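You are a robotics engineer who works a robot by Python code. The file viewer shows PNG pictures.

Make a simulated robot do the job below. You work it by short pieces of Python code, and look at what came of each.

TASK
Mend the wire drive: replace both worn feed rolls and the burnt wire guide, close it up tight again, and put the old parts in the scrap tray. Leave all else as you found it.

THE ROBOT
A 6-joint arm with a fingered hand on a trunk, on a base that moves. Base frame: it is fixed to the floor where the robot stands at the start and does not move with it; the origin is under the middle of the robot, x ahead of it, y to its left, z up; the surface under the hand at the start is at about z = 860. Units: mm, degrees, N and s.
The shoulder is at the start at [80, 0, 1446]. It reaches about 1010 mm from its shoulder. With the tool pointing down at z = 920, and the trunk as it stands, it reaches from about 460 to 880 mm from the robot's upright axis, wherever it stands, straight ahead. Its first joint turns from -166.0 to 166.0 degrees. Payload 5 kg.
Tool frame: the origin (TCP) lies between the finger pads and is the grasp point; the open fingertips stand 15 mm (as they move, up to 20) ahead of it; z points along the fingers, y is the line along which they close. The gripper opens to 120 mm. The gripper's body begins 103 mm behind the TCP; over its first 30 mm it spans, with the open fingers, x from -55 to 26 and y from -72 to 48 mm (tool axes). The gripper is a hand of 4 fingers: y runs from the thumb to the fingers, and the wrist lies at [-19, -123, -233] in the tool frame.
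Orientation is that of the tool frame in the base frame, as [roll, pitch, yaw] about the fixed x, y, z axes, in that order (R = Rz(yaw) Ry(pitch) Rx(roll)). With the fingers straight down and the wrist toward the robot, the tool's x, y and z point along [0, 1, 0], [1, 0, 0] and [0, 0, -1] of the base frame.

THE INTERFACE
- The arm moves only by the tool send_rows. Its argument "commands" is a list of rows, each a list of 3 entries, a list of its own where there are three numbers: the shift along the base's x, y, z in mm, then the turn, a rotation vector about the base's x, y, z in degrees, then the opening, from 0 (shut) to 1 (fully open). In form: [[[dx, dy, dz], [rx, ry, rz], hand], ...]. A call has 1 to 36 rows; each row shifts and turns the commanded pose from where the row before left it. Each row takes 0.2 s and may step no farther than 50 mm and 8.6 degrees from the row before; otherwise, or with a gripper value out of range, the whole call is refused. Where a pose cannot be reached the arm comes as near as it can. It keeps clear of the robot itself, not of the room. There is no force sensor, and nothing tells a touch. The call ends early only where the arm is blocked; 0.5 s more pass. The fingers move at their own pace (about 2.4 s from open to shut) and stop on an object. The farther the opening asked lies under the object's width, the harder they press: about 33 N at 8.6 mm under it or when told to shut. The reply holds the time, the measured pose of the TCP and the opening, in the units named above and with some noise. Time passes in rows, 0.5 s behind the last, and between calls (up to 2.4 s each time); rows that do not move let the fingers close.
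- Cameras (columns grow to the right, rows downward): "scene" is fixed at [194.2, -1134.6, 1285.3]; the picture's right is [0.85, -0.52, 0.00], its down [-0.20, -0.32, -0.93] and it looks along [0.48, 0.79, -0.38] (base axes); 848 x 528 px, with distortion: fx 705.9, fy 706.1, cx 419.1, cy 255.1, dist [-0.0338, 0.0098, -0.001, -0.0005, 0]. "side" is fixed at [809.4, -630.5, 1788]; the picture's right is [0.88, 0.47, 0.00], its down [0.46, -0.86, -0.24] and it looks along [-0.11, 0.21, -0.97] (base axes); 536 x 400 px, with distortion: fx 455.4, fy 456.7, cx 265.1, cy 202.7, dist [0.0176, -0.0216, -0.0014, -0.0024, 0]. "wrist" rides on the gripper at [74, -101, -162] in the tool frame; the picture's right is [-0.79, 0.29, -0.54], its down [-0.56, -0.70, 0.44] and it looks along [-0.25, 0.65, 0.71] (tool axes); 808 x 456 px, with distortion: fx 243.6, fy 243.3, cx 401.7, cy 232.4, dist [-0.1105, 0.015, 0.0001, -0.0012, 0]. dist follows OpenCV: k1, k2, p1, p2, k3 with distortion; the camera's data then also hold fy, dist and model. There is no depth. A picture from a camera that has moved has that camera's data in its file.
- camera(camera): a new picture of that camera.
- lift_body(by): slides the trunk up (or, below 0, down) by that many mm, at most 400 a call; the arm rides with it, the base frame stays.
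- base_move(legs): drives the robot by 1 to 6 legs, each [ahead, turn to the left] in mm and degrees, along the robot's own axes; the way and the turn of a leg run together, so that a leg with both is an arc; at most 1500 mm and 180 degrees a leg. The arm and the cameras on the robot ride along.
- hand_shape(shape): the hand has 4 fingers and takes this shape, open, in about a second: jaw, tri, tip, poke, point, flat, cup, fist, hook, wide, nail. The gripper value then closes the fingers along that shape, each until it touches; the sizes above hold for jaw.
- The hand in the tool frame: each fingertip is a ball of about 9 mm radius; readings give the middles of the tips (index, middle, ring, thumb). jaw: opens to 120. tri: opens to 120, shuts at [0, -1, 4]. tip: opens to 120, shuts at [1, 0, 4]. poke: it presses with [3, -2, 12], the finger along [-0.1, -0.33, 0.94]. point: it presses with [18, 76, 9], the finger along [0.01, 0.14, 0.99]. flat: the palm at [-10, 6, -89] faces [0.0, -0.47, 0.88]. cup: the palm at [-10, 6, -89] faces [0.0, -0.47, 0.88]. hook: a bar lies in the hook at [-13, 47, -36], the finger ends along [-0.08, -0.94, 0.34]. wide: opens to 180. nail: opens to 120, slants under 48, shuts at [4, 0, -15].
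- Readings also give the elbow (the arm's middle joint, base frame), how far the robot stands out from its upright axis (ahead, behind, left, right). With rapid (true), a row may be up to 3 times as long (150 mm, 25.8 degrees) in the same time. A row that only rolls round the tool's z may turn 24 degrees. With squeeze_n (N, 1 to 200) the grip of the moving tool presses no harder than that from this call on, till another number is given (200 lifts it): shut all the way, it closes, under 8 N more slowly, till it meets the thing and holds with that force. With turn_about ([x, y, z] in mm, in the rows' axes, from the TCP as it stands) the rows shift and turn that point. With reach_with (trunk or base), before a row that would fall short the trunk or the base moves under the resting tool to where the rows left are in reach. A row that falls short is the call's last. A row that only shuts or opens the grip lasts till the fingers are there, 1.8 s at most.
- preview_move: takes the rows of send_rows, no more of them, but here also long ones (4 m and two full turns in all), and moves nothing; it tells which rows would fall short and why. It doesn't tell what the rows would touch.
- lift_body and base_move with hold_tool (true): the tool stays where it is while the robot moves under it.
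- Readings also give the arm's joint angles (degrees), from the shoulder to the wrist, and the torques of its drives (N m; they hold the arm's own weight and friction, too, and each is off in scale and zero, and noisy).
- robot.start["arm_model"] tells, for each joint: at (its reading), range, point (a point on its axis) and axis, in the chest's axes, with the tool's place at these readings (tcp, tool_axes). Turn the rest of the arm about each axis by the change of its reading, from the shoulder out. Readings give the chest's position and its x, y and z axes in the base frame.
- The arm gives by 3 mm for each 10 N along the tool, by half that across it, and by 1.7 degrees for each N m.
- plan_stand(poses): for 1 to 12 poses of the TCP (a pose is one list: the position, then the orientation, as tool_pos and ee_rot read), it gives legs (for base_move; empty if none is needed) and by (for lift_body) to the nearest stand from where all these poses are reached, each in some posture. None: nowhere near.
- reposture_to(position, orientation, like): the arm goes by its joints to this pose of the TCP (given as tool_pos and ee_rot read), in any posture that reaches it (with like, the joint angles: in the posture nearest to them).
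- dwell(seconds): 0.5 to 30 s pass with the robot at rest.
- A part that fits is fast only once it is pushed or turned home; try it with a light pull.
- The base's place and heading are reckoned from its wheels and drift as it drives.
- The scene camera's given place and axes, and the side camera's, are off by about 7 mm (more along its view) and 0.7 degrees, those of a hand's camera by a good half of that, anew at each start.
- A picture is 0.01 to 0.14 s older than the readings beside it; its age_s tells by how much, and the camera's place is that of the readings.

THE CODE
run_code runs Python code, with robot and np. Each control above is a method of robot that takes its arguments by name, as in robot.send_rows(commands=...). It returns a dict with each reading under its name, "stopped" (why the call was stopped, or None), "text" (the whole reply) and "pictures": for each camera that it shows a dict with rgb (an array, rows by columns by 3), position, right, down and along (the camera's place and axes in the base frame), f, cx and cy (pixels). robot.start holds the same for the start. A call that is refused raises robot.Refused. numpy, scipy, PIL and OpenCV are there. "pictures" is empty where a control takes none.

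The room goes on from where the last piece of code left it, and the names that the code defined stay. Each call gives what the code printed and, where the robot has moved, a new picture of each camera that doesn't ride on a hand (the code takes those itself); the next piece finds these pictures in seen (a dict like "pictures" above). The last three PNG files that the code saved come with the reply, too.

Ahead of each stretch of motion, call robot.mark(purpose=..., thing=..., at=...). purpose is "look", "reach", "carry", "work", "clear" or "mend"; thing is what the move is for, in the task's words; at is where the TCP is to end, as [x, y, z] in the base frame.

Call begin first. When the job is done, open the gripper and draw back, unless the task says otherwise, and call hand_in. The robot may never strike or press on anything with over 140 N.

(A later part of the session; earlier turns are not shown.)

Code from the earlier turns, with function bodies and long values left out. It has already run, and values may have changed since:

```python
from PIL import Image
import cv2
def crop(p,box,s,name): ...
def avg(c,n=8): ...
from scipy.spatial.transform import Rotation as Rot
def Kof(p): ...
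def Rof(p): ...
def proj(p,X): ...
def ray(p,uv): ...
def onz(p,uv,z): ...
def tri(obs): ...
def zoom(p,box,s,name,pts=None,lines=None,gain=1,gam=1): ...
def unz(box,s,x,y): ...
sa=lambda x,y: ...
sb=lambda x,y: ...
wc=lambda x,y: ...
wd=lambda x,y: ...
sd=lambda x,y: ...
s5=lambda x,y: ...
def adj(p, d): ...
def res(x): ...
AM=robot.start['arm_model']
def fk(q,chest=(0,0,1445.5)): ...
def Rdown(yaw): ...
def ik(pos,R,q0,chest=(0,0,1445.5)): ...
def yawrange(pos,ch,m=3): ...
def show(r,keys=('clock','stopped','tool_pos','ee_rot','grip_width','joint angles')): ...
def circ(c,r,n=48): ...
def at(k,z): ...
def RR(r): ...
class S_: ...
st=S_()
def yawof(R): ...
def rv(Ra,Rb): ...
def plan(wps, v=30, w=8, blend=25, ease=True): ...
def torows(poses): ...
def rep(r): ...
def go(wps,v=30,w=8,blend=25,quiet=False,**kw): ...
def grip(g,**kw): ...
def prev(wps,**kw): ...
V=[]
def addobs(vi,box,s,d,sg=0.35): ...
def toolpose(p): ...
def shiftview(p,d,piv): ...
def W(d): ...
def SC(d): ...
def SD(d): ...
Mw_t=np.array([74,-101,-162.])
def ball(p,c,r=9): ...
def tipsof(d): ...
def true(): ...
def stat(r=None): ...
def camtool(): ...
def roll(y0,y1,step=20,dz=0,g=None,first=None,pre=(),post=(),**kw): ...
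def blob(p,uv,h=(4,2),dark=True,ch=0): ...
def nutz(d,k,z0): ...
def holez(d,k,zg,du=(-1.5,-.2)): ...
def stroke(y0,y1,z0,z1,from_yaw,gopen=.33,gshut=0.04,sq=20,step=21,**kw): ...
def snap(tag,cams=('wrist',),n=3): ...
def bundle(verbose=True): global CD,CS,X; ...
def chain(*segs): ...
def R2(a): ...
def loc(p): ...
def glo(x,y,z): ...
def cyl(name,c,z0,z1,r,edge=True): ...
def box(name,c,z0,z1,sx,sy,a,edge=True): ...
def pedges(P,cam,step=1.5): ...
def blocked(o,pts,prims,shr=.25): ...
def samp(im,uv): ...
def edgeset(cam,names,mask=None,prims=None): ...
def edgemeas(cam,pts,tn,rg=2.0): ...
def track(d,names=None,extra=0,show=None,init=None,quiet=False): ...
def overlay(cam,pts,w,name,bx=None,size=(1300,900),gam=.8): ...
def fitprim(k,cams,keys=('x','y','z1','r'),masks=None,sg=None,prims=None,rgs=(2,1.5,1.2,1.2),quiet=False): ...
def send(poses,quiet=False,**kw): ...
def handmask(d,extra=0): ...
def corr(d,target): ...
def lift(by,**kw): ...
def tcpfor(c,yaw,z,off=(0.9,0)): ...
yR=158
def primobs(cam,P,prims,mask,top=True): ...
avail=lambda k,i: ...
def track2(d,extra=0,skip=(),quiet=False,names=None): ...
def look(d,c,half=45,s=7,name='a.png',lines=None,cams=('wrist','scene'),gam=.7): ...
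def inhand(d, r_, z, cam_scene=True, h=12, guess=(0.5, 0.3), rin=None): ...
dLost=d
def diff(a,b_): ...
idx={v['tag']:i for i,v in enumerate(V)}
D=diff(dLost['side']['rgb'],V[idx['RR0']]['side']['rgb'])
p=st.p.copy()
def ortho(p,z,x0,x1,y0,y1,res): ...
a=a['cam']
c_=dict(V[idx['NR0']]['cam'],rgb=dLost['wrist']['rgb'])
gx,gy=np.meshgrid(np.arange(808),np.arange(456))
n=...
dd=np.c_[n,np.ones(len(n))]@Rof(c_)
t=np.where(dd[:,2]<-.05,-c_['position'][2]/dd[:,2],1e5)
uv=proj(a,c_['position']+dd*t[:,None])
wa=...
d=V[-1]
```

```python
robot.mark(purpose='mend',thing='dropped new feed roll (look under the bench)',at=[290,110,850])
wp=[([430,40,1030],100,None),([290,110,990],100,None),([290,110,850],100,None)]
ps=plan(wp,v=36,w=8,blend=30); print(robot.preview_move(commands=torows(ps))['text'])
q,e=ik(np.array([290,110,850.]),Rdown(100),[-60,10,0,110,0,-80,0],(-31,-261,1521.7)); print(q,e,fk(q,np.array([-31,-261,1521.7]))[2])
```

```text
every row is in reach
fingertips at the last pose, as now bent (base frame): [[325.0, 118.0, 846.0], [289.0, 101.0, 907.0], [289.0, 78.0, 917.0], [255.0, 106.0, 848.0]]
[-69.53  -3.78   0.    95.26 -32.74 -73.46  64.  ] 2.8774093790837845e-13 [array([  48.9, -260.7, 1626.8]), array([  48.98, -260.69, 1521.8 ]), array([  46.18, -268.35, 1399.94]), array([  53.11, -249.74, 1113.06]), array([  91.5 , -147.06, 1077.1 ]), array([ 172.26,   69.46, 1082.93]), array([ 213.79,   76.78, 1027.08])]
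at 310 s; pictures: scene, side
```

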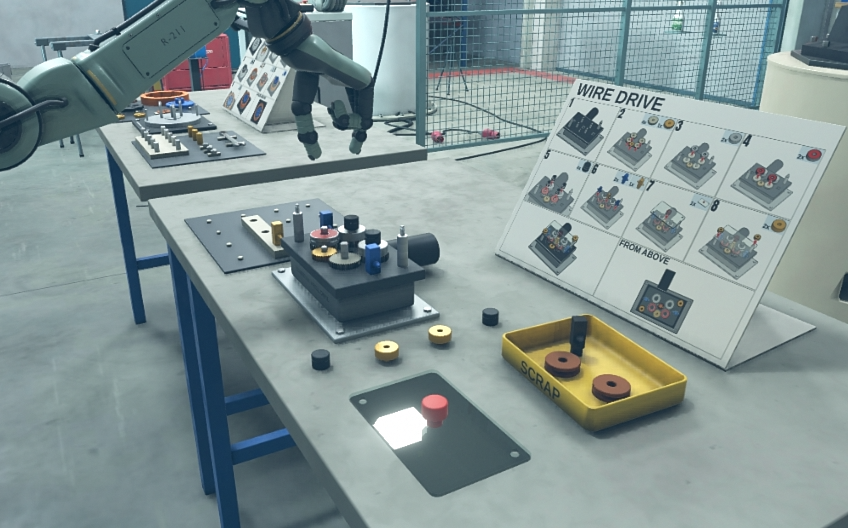

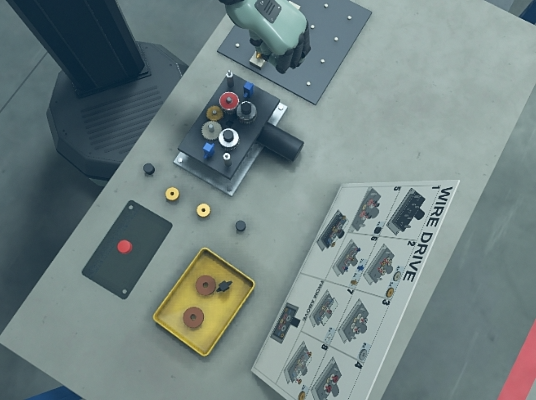

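```python
r=go([([430,40,1030],85,None),([285,110,990],80,None),([285,110,845],80,None)],v=36,w=8,blend=30)
d=snap('find2',('wrist','scene','side'),n=8)
zoom(d['wrist'],(0,0,808,456),2,'a1.png',gam=.7)
```

```text
t 314.1 pos [286.0, 111.6, 846.1] err [1.  1.6 1.1] rot [-179.9, 0.4, 80.0] rerr [-0.38  0.17 -0.  ] w 53.2 chest 1521.7
at 314 s; pictures: scene, side, a1.png
```

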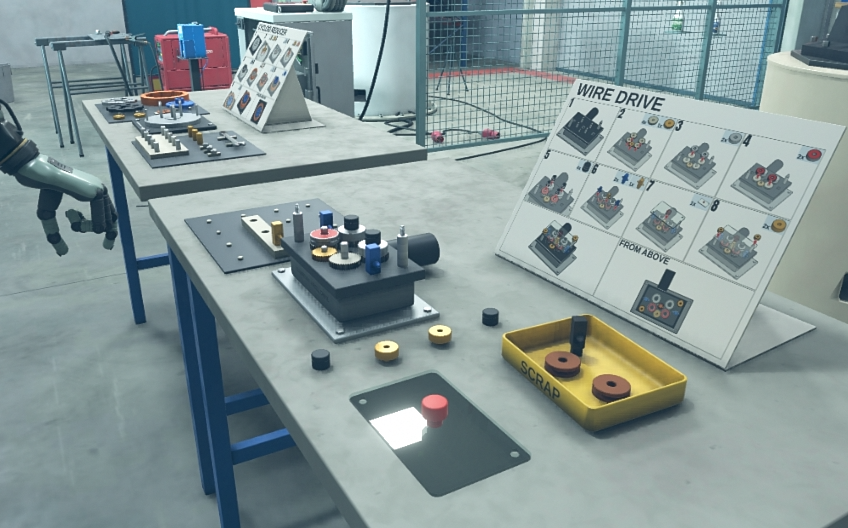

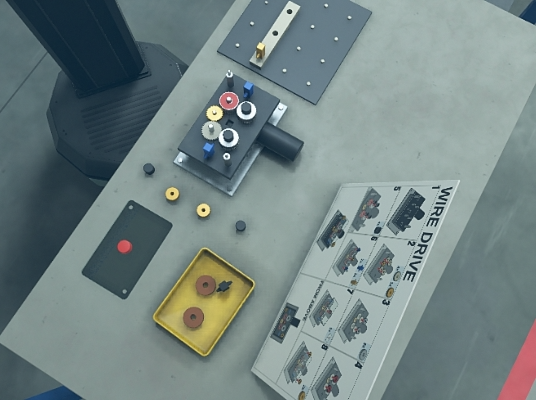

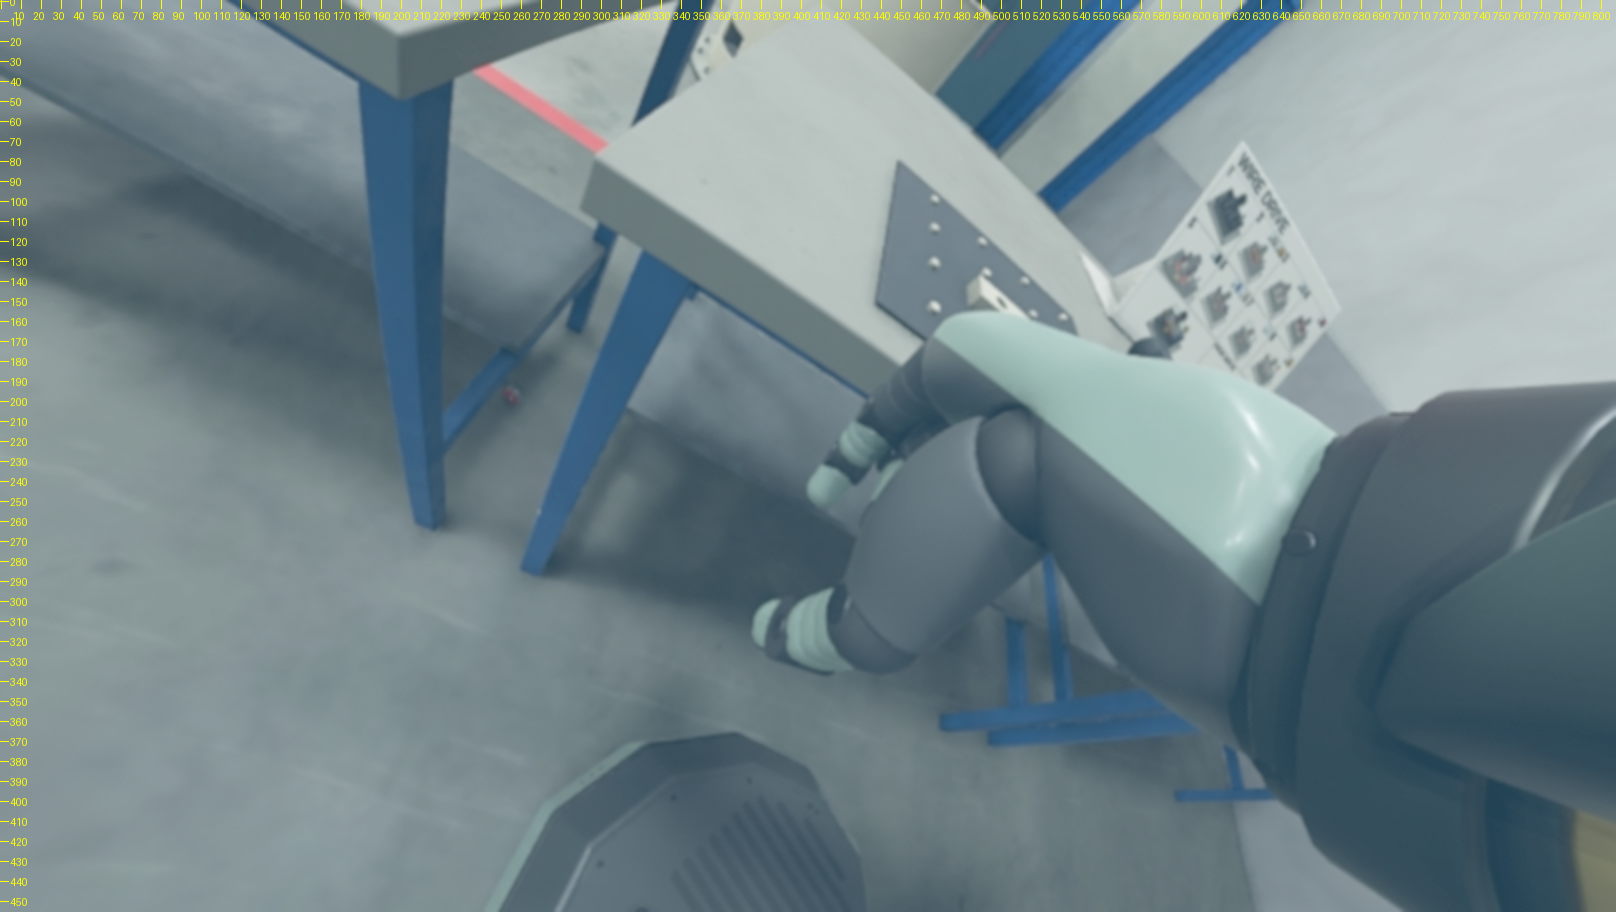

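```python
dF=d; cw=W(d)
zoom(cw,(180,90,330,300),6,'a1.png',gam=.6)
print('roll',onz(cw,(255.3,197),12))
for n_,uv in dict(legN=(218,264),legOur=(268,287),legOurFar=(288,166),legNFar=(303,122),legOurR=(470,362)).items(): print(n_,onz(cw,uv,0))
cs=SC(d)
print('our corner',tri([(cw,(298,77)),(cs,(149,200))]),'nb corner',tri([(cw,(199,17.5)),(cs,(138.5,188))]), 'nb lower',tri([(cw,(199,48.5)),(cs,(140,202))]))
zoom(cs,(100,170,330,528),4,'a2.png',gam=.7)
print(proj(cs,onz(cw,(255.3,197),12)),proj(CD,onz(cw,(255.3,197),12)))
```

```text
roll [811.76 421.24  12.  ]
legN [490.6  402.89   0.  ]
legOur [478.16 208.38   0.  ]
legOurFar [1065.04  383.14    0.  ]
legNFar [1419.41  455.33    0.  ]
legOurR [ 435.99 -864.18    0.  ]
our corner (array([431.31, 273.62, 857.22]), [array([-0. ,  0.1]), array([ 0., -0.])]) nb corner (array([432.66, 376.55, 856.26]), [array([-0.1,  1. ]), array([ 0.1, -0.4])]) nb lower (array([431.52, 376.1 , 825.91]), [array([-0.2,  1. ]), array([ 0.2, -0.4])])
[[316.47 448.2 ]] [[377.33  89.85]]
at 314 s; pictures: a1.png, a2.png
```

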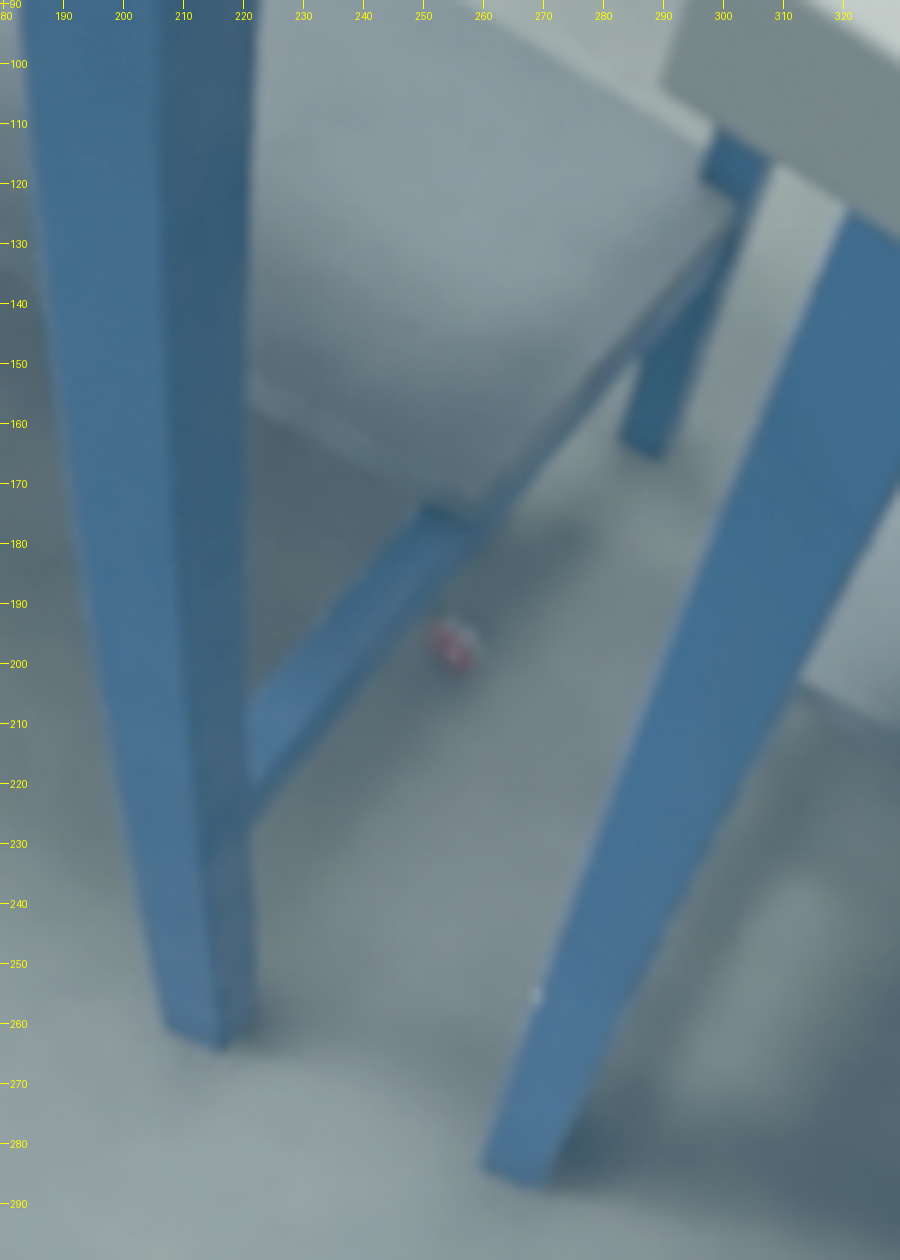

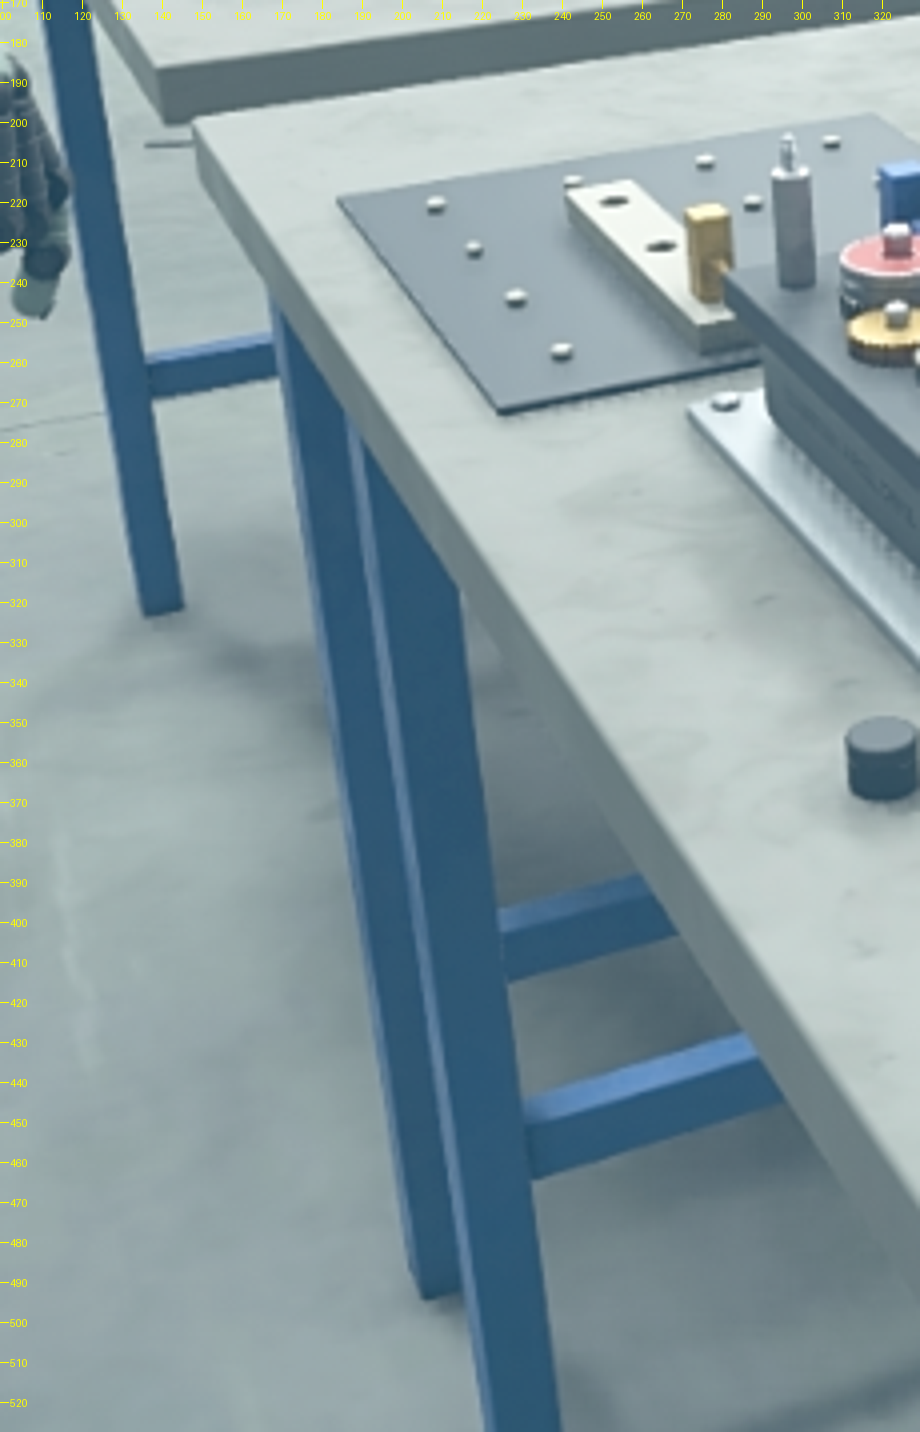

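```python
def onp(p,uv,ax,val):
    dd=ray(p,uv); return p['position']+dd*(val-p['position'][ax])/dd[ax]
s4=lambda x,y:unz((100,170),4,x,y); w6=lambda x,y:unz((180,90),6,x,y)
print('nb leg foot',onz(cs,s4(425,1298),0),onz(cs,s4(463,1293),0),onz(cw,w6(225,1052),0),onz(cw,w6(167,1028),0),onz(cw,w6(259,1030),0))
for n_,xy in dict(topback=(500,910),topfront=(502,932),bot=(508,985),top2=(655,893),bot2=(678,932)).items(): print(n_,onp(cs,s4(*xy),1,403),onp(cs,s4(*xy),1,440))
for z in (170,190,210):
    print(z,'shelf front',onz(cw,w6(245,398),z),onz(cw,w6(470,497),z),onz(cw,(60,67),z),'shelf side',onz(cw,w6(735,205),z),'rail',onz(cw,w6(247,700),z),onz(cw,w6(425,502),z))
print('roll upright',onz(cw,w6(452,648),20))
print('our shelf',onz(cw,w6(802,680),190),onz(cw,(425,268),190))
print('apron',onp(cw,(345,145),0,478),onp(cw,(430,200),0,470),onp(cw,(130,5),0,490),onp(cw,(180,42),0,490))
print(st.last['text'][st.last['text'].find('trunk'):])
```

```text
nb leg foot [487.95 411.1    0.  ] [510.86 402.84   0.  ] [486.41 404.3    0.  ] [486.74 439.64   0.  ] [506.78 394.27   0.  ]
topback [565.67 403.   279.67] [575.   440.   255.63]
topfront [565.25 403.   263.39] [574.57 440.   238.96]
bot [564.95 403.   223.43] [574.27 440.   198.04]
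top2 [666.54 403.   258.07] [678.29 440.   233.51]
bot2 [679.45 403.   223.51] [691.51 440.   198.12]
170 shelf front [808.01 572.26 170.  ] [818.   431.12 170.  ] [ 839.26 1133.07  170.  ] shelf side [1197.57  411.99  170.  ] rail [621.79 461.58 170.  ] [798.62 450.63 170.  ]
190 shelf front [793.27 563.51 190.  ] [803.02 425.73 190.  ] [ 823.78 1110.94  190.  ] shelf side [1173.54  407.06  190.  ] rail [611.5  455.47 190.  ] [784.11 444.78 190.  ]
210 shelf front [778.53 554.76 210.  ] [788.04 420.35 210.  ] [ 808.29 1088.81  210.  ] shelf side [1149.5   402.14  210.  ] rail [601.2  449.36 210.  ] [769.59 438.92 210.  ]
roll upright [803.51 419.9   20.  ]
our shelf [791.1  196.06 190.  ] [ 740.05 -366.75  190.  ]
apron [478.   200.49 774.79] [470.    46.33 775.19] [490.   497.43 787.3 ] [490.   442.28 777.45]
trunk travel left (down, up): [-800.0, 40.0]
robot x, y, heading: [-9.1, -208.0, -41.5]
stands out: [296.0, 296.0, 484.0, 338.0]
chest position: [-9.5, -207.0, 1521.7]
chest axes: [[0.7493, -0.6623, 0.0001], [0.6623, 0.7493, -0.0001], [0.0, 0.0001, 1.0]]
at 314 s; pictures: none, as the robot has not moved
```

```python
def Rz(a): return Rot.from_euler('z',a,degrees=True).as_matrix()
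def Rx(a): return Rot.from_euler('x',a,degrees=True).as_matrix()
def Ry(a): return Rot.from_euler('y',a,degrees=True).as_matrix()
def Rg(th,ps_): return Rz(ps_)@Rx(-th)@Rdown(90)
print(Rg(50,10).round(2))
def ikb(pos,R,base,h,q0):
    Rb=Rz(base[2]); o=np.array([base[0],base[1],h])
    q,e=ik(Rb.T@(np.array(pos,float)-o),Rb.T@R,q0,(0,0,0)); pts=[Rb@p+o for p in fk(q,(0,0,0))[2]]
    return q,e,pts
B1=(170,740,0)
q=[20,10,0,70,0,-30,0]
for pos,th,ps_ in [((804,420,22),50,10),((790,480,70),50,10),((700,560,150),50,10),((640,640,250),50,10),((640,700,330),45,20)]:
    q,e,pts=ikb(pos,Rg(th,ps_),B1,722,q); print(pos,q.round(),round(e,1),'elbow',pts[3].round(),'wrist',pts[5].round(),'cam',(np.array(pos)+Rg(th,ps_)@Mw_t).round())
# base deck height
zoom(dF['side'],(30,20,200,190),5,'a1.png',gam=.5)
zoom(dF['wrist'],(230,350,450,456),5,'a2.png',gam=.5)
```

```text
[[-0.11  0.98  0.13]
 [ 0.63  0.17 -0.75]
 [-0.77  0.   -0.64]]
(804, 420, 22) [ 24.  14.   0.  57. -40. -16. -18.] 0.0 elbow [372. 686. 336.] wrist [654. 562. 187.] cam [675. 572.  69.]
(790, 480, 70) [ 17.   5.   0.  77. -35. -29. -22.] 0.0 elbow [323. 718. 320.] wrist [640. 622. 235.] cam [661. 632. 117.]
(700, 560, 150) [  7. -11.   0. 107. -34. -46. -22.] 0.0 elbow [211. 745. 315.] wrist [550. 702. 315.] cam [571. 712. 197.]
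(640, 640, 250) [-10. -18.   0. 130. -41. -69. -18.] 0.0 elbow [166. 725. 322.] wrist [490. 782. 415.] cam [511. 792. 297.]
(640, 700, 330) [-15. -13.   0. 143. -31. -83. -31.] 0.0 elbow [199. 727. 317.] wrist [473. 800. 508.] cam [488. 822. 392.]
at 314 s; pictures: a1.png, a2.png
```

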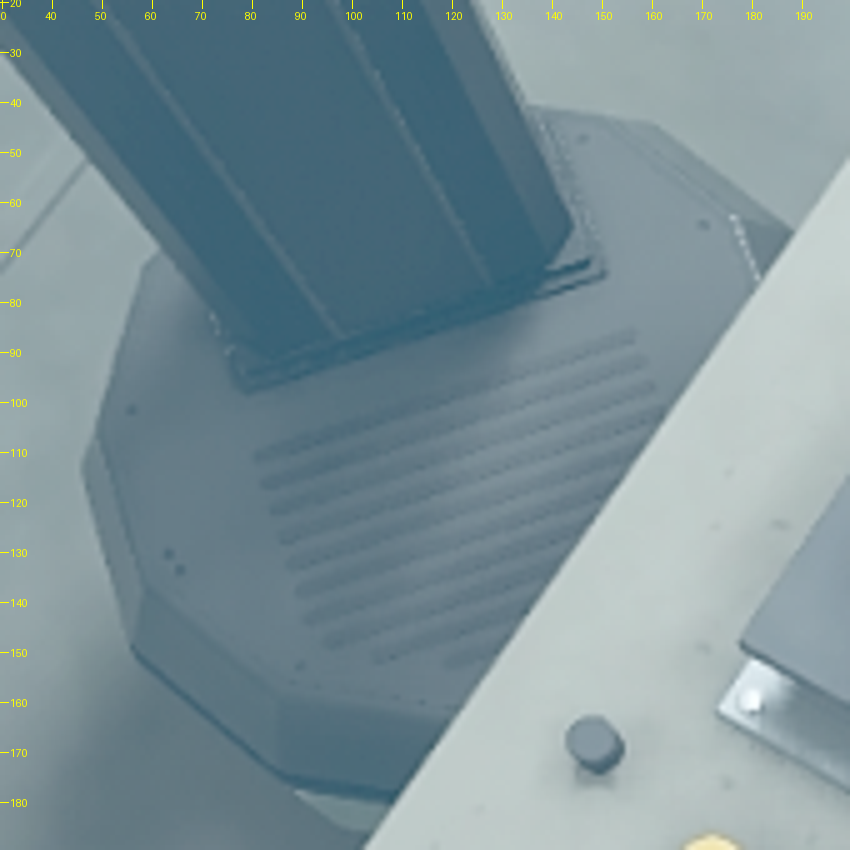

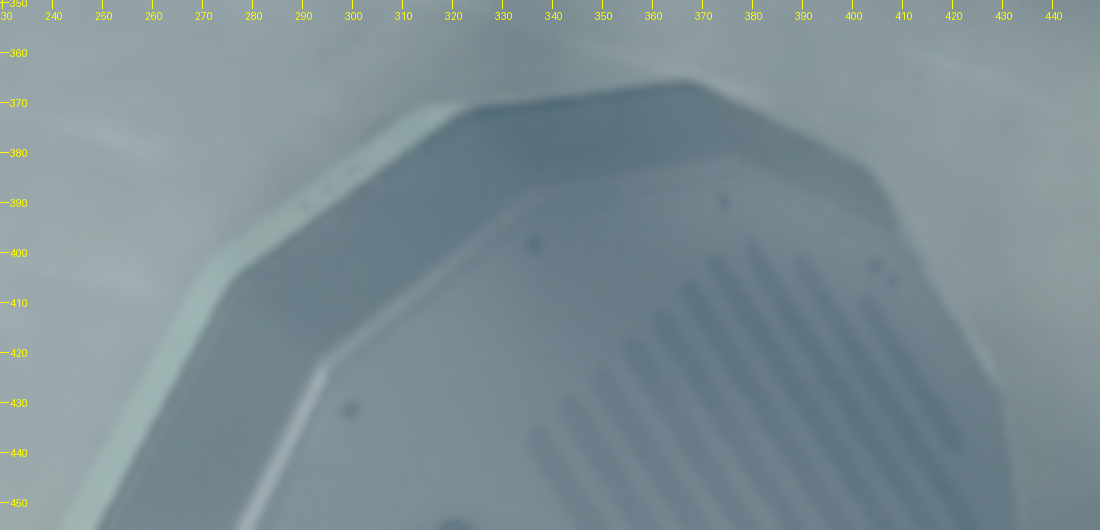

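```python
import inspect
from PIL import Image
for c in ['wrist','scene','side']:
    r=robot.camera(camera=c); p=r['pictures'][c]
    Image.fromarray(p['rgb']).resize((p['rgb'].shape[1]*2,p['rgb'].shape[0]*2),Image.LANCZOS).save(f'n0_{c}.png')
    print(c,{k:(np.round(v,3) if k!='rgb' and not isinstance(v,str) else '') for k,v in p.items()})
print(robot.start['text'])
```

```text
wrist {'position': array([ 199.4,  204.3, 1007.9]), 'right': array([ 0.15, -0.82,  0.55]), 'down': array([-0.79, -0.43, -0.44]), 'along': array([ 0.6 , -0.37, -0.71]), 'f': np.float64(243.6), 'cx': np.float64(401.7), 'cy': np.float64(232.4), 'fy': np.float64(243.3), 'dist': array([-0.11,  0.01,  0.  , -0.  ,  0.  ]), 'model': '', 'age_s': np.float64(0.042), 'rgb': ''}
scene {'position': array([  194.2, -1134.6,  1285.3]), 'right': array([ 0.85, -0.52,  0.  ]), 'down': array([-0.2 , -0.32, -0.93]), 'along': array([ 0.48,  0.79, -0.38]), 'f': np.float64(705.9), 'cx': np.float64(419.1), 'cy': np.float64(255.1), 'fy': np.float64(706.1), 'dist': array([-0.03,  0.01, -0.  , -0.  ,  0.  ]), 'model': '', 'age_s': np.float64(0.088), 'rgb': ''}
side {'position': array([ 809.4, -630.5, 1788. ]), 'right': array([0.88, 0.47, 0.  ]), 'down': array([ 0.46, -0.85, -0.24]), 'along': array([-0.11,  0.21, -0.97]), 'f': np.float64(455.4), 'cx': np.float64(265.1), 'cy': np.float64(202.7), 'fy': np.float64(456.7), 'dist': array([ 0.02, -0.02, -0.  , -0.  ,  0.  ]), 'model': '', 'age_s': np.float64(0.078), 'rgb': ''}
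clock: 0.0
tool_pos: [559.7, -444.0, 1117.8]
ee_rot: [180.0, 0.0, 90.0]
grip_width: 119.6
shape: jaw
fingertips: [[7.0, 68.9, 3.6], [-14.2, 68.8, 5.8], [-35.8, 68.8, 0.2], [0.1, -69.6, 2.0]]
joint angles: [52.4, 41.2, 0.0, 88.0, 29.3, -102.8, -39.0]
joint torques: [3.44, 31.51, -2.76, 8.7, 1.26, 0.56, -0.03]
elbow: [263.3, -238.8, 1165.0]
trunk travel left (down, up): [-725.0, 115.0]
robot x, y, heading: [0.1, 3.0, 0.2]
stands out: [652.0, 296.0, 338.0, 519.0]
chest position: [-0.2, 0.5, 1445.1]
chest axes: [[1.0, 0.0, -0.0001], [0.0, 1.0, 0.0002], [0.0001, -0.0002, 1.0]]
at 314 s; pictures: n0_wrist.png, n0_scene.png, n0_side.png
```

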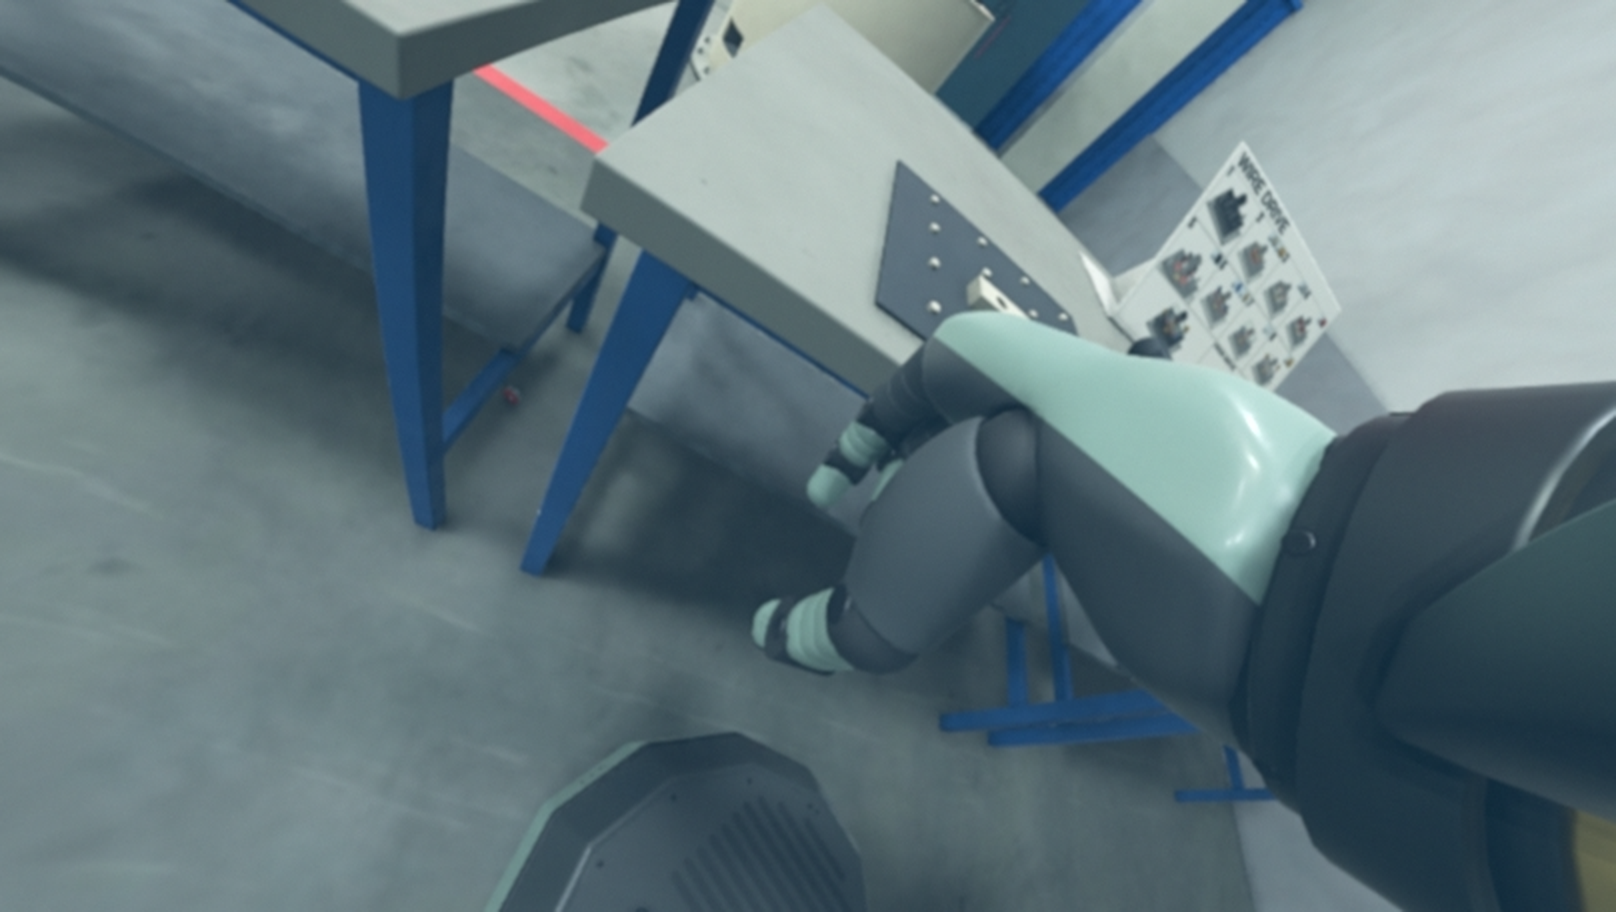

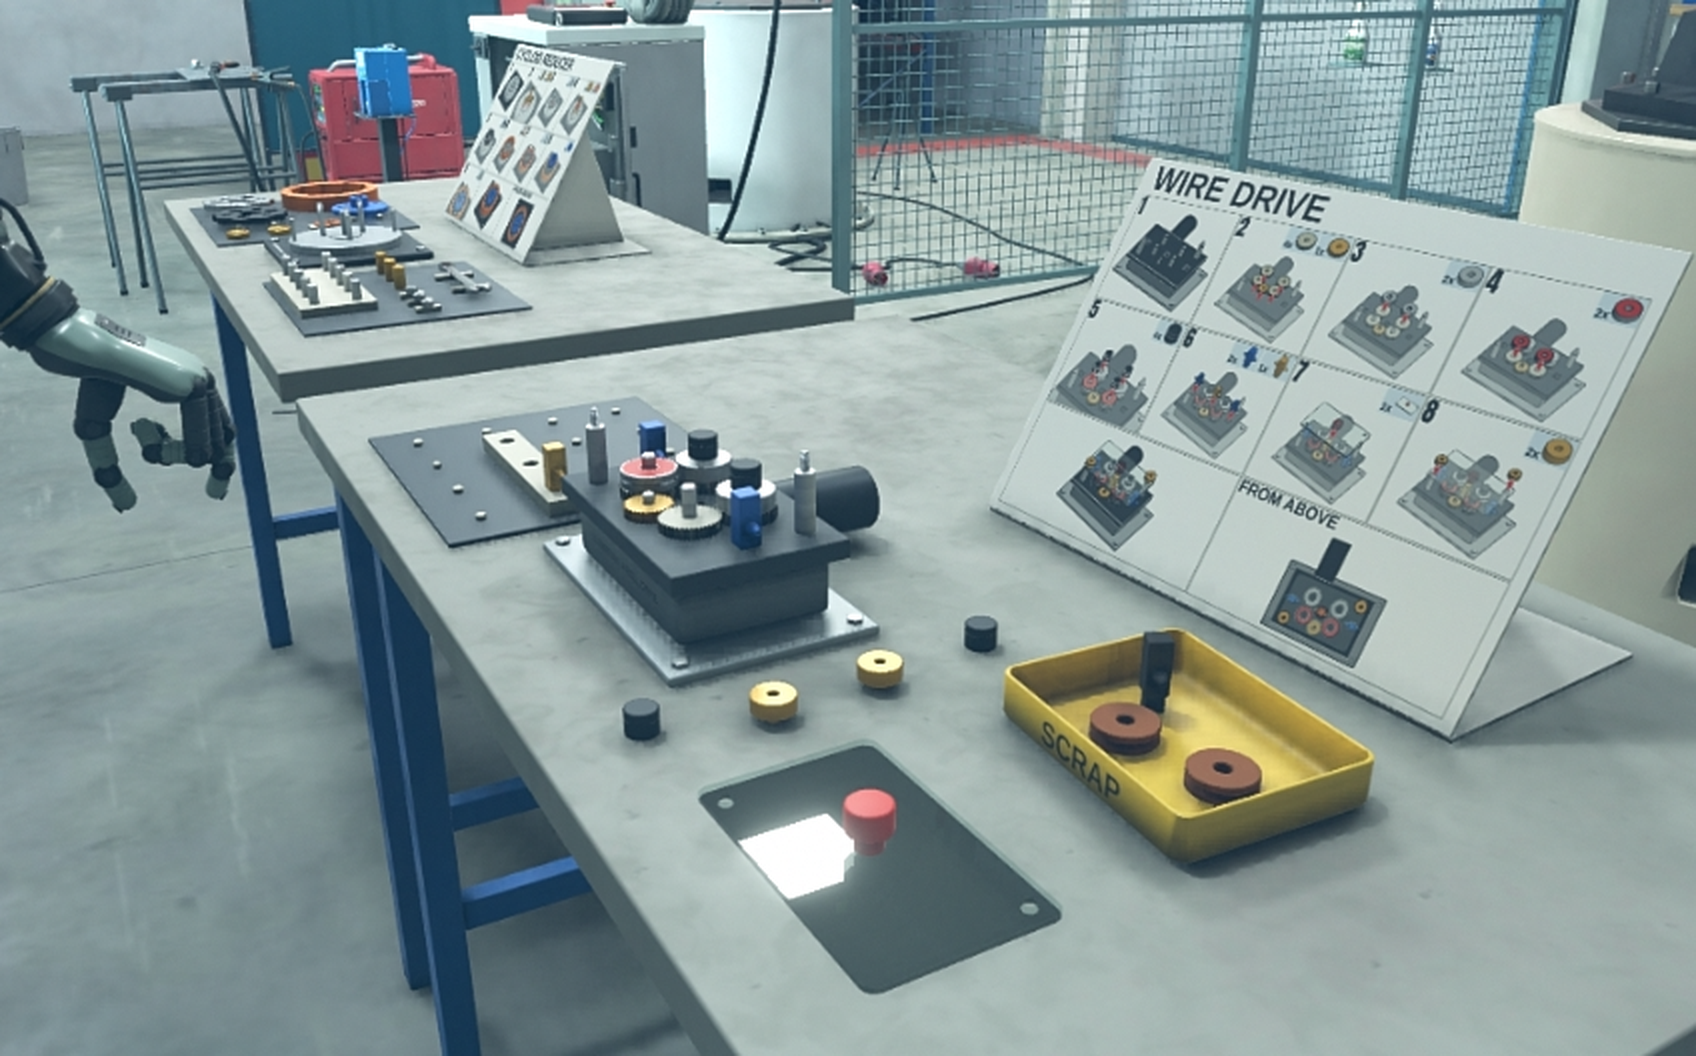

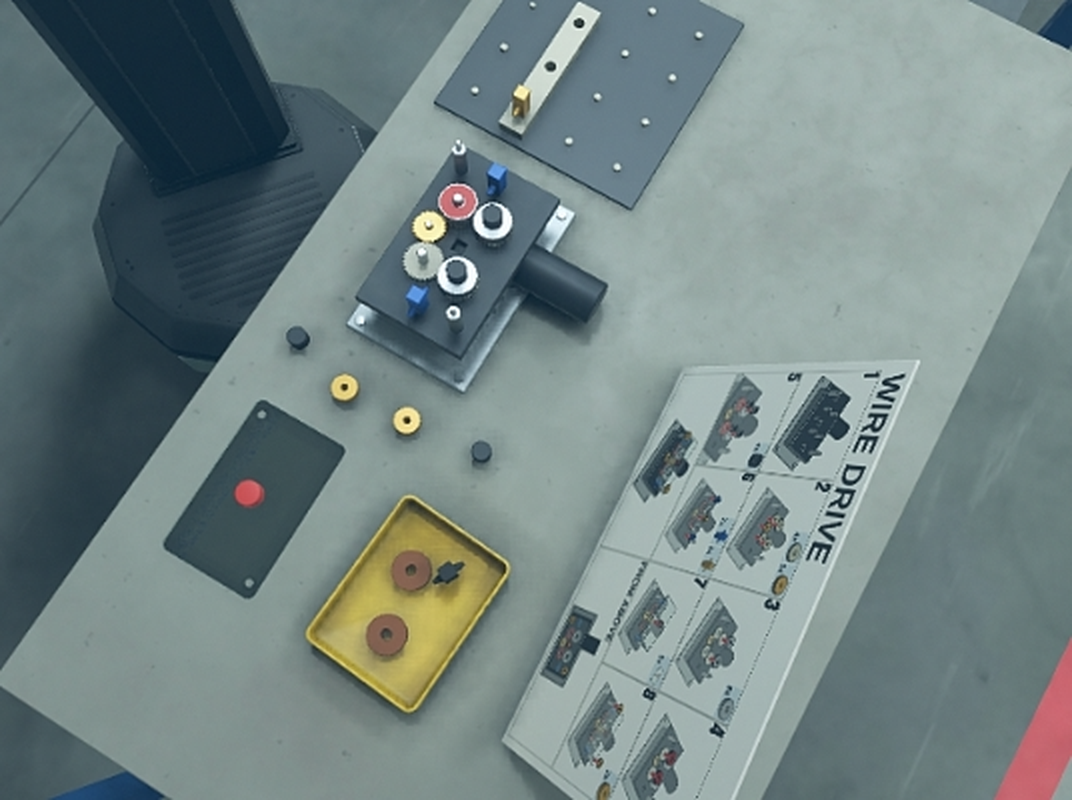

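```python
print(AM)
d=V[-1]; print([v['tag'] for v in V[-8:]])
zoom(W(d),(216,150,316,250),9,'n1.png',gam=.7)
```

```text
{'at': [52.45, 41.23, 0.0, 87.99, 29.27, -102.75, -39.04], 'range': [[-164.0, 164.0], [-66.0, 124.0], [0.0, 0.0], [2.0, 147.0], [-164.0, 164.0], [-115.0, 115.0], [-172.0, 172.0]], 'point': [[79.9, 0.3, 105.1], [79.9, 0.2, 0.1], [128.9, -63.6, -91.8], [261.2, -235.6, -280.5], [327.4, -321.8, -241.8], [436.6, -463.7, -95.6], [478.7, -463.8, -151.5]], 'axis': [[0.0001, -0.0002, -1.0], [-0.7928, -0.6095, 0.0], [0.0, 0.0, 0.0], [-0.7928, -0.6095, 0.0], [0.4721, -0.6142, 0.6324], [-0.5032, -0.7768, -0.3787], [0.6017, -0.0004, -0.7987]], 'slides': [False, False, False, False, False, False, False], 'tcp': [559.5, -444.4, -328.6], 'tool_axes': [[0.0001, 1.0, -0.0004], [1.0, -0.0001, -0.0001], [-0.0001, -0.0004, -1.0]]}
['NL3', 'N10', 'N11', 'N12', 'NR0', 'lost', 'find', 'find2']
at 314 s; pictures: n1.png
```

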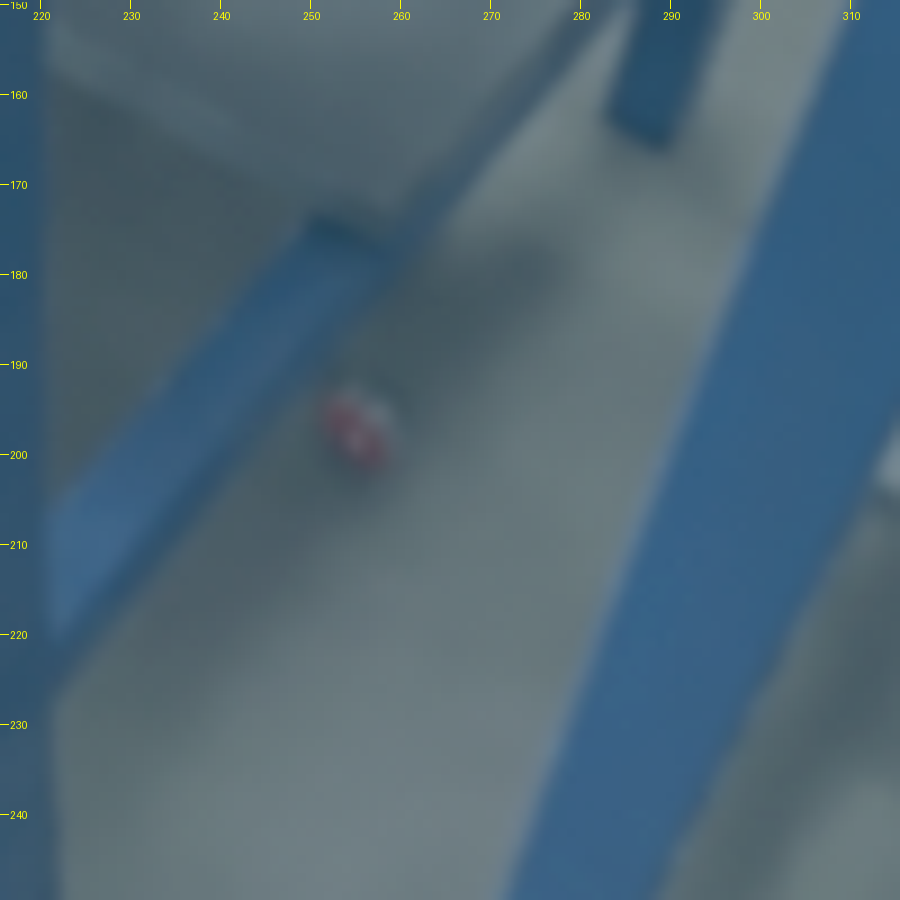

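```python
for v in V[-9:-2]: print(v['tag'],v['cmd'],v['r']['grip_width'],v['r']['fingertips'][0],v['r']['fingertips'][3], v['r']['clock'])
OB={'ntop':((432,376,775),(1150,1560,861)),'nleg':((487,403,0),(527,443,826)),'nleg2':((487,1470,0),(527,1540,826)),'nrail':((487,403,222),(1100,443,262)),'nshelf':((738,403,235),(1100,1540,285)),
    'otop':((420,-930,775),(1150,274,861)),'oleg':((478,208,0),(518,248,826)),'orail':((478,208,222),(1100,248,262))}
def dbox(p,B): return np.linalg.norm(np.maximum(0,np.maximum(np.array(B[0])-p,p-np.array(B[1]))),axis=-1)
def fkb(q,base,h):
    Rb=Rz(base[2]); o=np.array([base[0],base[1],h]); p,R,pts=fk(q,(0,0,0))
    return Rb@p+o,Rb@R,[Rb@x+o for x in pts]
def spheres(q,base,h):
    p,R,pts=fkb(q,base,h); S=[]
    seg=lambda a,b,r0,r1,n,nm:[(a+(b-a)*t,r0+(r1-r0)*t,nm) for t in np.linspace(0,1,n)]
    S+=seg(pts[1],pts[3],70,65,8,'upper')+seg(pts[3],pts[5],65,55,8,'fore')+seg(pts[5],p+R@[-15,-10,-90],55,55,5,'hand')
    S+=[(p+R@np.array([74,-101,-162]),30,'cam'),(p+R@np.array([0,37,4]),10,'tip'),(p+R@np.array([0,-37,4]),10,'tip')]
    return S
def clear(q,base,h,deck=300):
    out={}
    for c,r,nm in spheres(q,base,h):
        ds={k:dbox(c,B)-r for k,B in OB.items()}; ds['floor']=c[2]-r
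        ds['deck']=np.hypot(max(0,np.hypot(c[0]-base[0],c[1]-base[1])-320),max(0,c[2]-deck))-r
        for k,v in ds.items():
            if v<out.get(k,(1e9,))[0]: out[k]=(round(v),nm)
    return sorted(out.items(),key=lambda x:x[1][0])[:4]
B1=(170,740,0)
for nm,p,R in [('grasp',(804,420,22),Rg(50,10)),('grasp45',(804,420,22),Rg(45,0)),('pre',(790,480,70),Rg(50,10)),('pre2',(720,580,140),Rg(50,15))]:
    q,e,pts=ikb(p,R,B1,722,[24,14,0,57,-40,-16,-18]); print(nm,q.round(),round(e,1),pts[3],pts[5],clear(q,B1,722))
for q in ([-114.8,10,0,85,-40,-30,-18],[-114.8,15,0,90,-40,-45,0],[-60,15,0,85,-40,-45,0],[0,10,0,80,-40,-40,-10],[10,5,0,75,-40,-30,-15]):
    p,R,pts=fkb(q,B1,722); print(q,p,R[:,2],pts[3],pts[5],clear(q,B1,722))
```

```text
NL2 [ 549.29 -301.33  962.3 ] 33.3 [1.1, 25.3, 5.3] [0.0, -26.3, 3.7] 290.5
NL3 [ 549.39 -301.23  945.5 ] 32.7 [1.1, 25.3, 5.3] [0.9, -26.3, 3.0] 291.9
N10 [635.7   -1.38 902.1 ] 50.2 [-0.5, 33.8, 4.9] [0.7, -35.2, 4.0] 297.6
N11 [636.78  -0.3  879.5 ] 49.6 [-0.5, 33.8, 4.9] [0.7, -35.2, 4.0] 298.7
N12 [636.78  -0.3  879.5 ] 33.8 [2.1, 24.9, 5.5] [0.0, -26.3, 3.4] 300.4
NR0 [ 547.98 -368.48  973.4 ] 0.0 [3.0, 5.4, 5.0] [-0.6, -7.7, 2.7] 305.9
lost [ 547.98 -368.48  973.4 ] 0.0 [3.0, 5.4, 5.0] [-0.6, -7.7, 2.7] 305.9
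grasp [ 24.  14.   0.  57. -40. -16. -18.] 0.0 [372.4  686.24 335.71] [654.1  562.12 186.61] [('deck', (-62, 'fore')), ('floor', (9, 'tip')), ('nshelf', (34, 'hand')), ('nrail', (58, 'hand'))]
grasp45 [ 21.  16.   0.  56. -46. -25.  -4.] 0.0 [391.39 684.68 342.47] [681.04 571.   200.45] [('deck', (-60, 'fore')), ('floor', (9, 'tip')), ('nshelf', (12, 'hand')), ('nrail', (53, 'hand'))]
pre [ 17.   5.   0.  77. -35. -29. -22.] 0.0 [323.19 718.01 320.42] [640.11 622.12 234.61] [('deck', (-62, 'fore')), ('nshelf', (3, 'hand')), ('floor', (57, 'tip')), ('nrail', (70, 'hand'))]
pre2 [  6. -10.   0. 105. -32. -43. -26.] 0.0 [218.18 743.43 314.44] [558.29 708.52 304.62] [('deck', (-51, 'upper')), ('nshelf', (-5, 'hand')), ('ntop', (120, 'upper')), ('floor', (127, 'tip'))]
[-114.8, 10, 0, 85, -40, -30, -18] [  66.83 1386.81  203.14] [ 0.46  0.71 -0.53] [204.32 839.   327.9 ] [  60.9  1149.38  318.71] [('deck', (-37, 'fore')), ('ntop', (120, 'upper')), ('floor', (178, 'cam')), ('nleg', (310, 'upper'))]
[-114.8, 15, 0, 90, -40, -45, 0] [  77.74 1404.79  258.93] [ 0.44  0.57 -0.7 ] [190.08 869.81 338.87] [  48.17 1176.93  389.19] [('deck', (-26, 'fore')), ('ntop', (120, 'upper')), ('floor', (233, 'tip')), ('nleg', (310, 'upper'))]
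[-60, 15, 0, 85, -40, -45, 0] [ 689.27 1256.22  212.89] [ 0.69 -0.09 -0.72] [321.35 863.83 338.88] [ 492.05 1159.51  359.56] [('deck', (-26, 'fore')), ('nshelf', (24, 'tip')), ('ntop', (120, 'upper')), ('floor', (190, 'tip'))]
[0, 10, 0, 80, -40, -40, -10] [869.03 619.72 127.2 ] [ 0.23 -0.7  -0.67] [358.78 740.18 327.93] [698.6  740.18 289.09] [('nshelf', (-55, 'hand')), ('deck', (-45, 'fore')), ('floor', (112, 'tip')), ('ntop', (120, 'upper'))]
[10, 5, 0, 75, -40, -30, -15] [801.15 538.42  54.69] [ 0.17 -0.74 -0.65] [322.88 727.32 319.95] [645.82 670.36 222.7 ] [('deck', (-62, 'fore')), ('nshelf', (11, 'hand')), ('floor', (42, 'tip')), ('ntop', (120, 'upper'))]
at 314 s; pictures: none, as the robot has not moved
```

```python
d=snap('deck',('wrist','side'),6)
a=np.array(zoom(W(d),(230,350,450,456),6,'n2.png',gam=.7)); zoom(SD(d),(35,30,200,195),7,'n3.png',gam=.55)
```

```text
at 314 s; pictures: n2.png, n3.png
```

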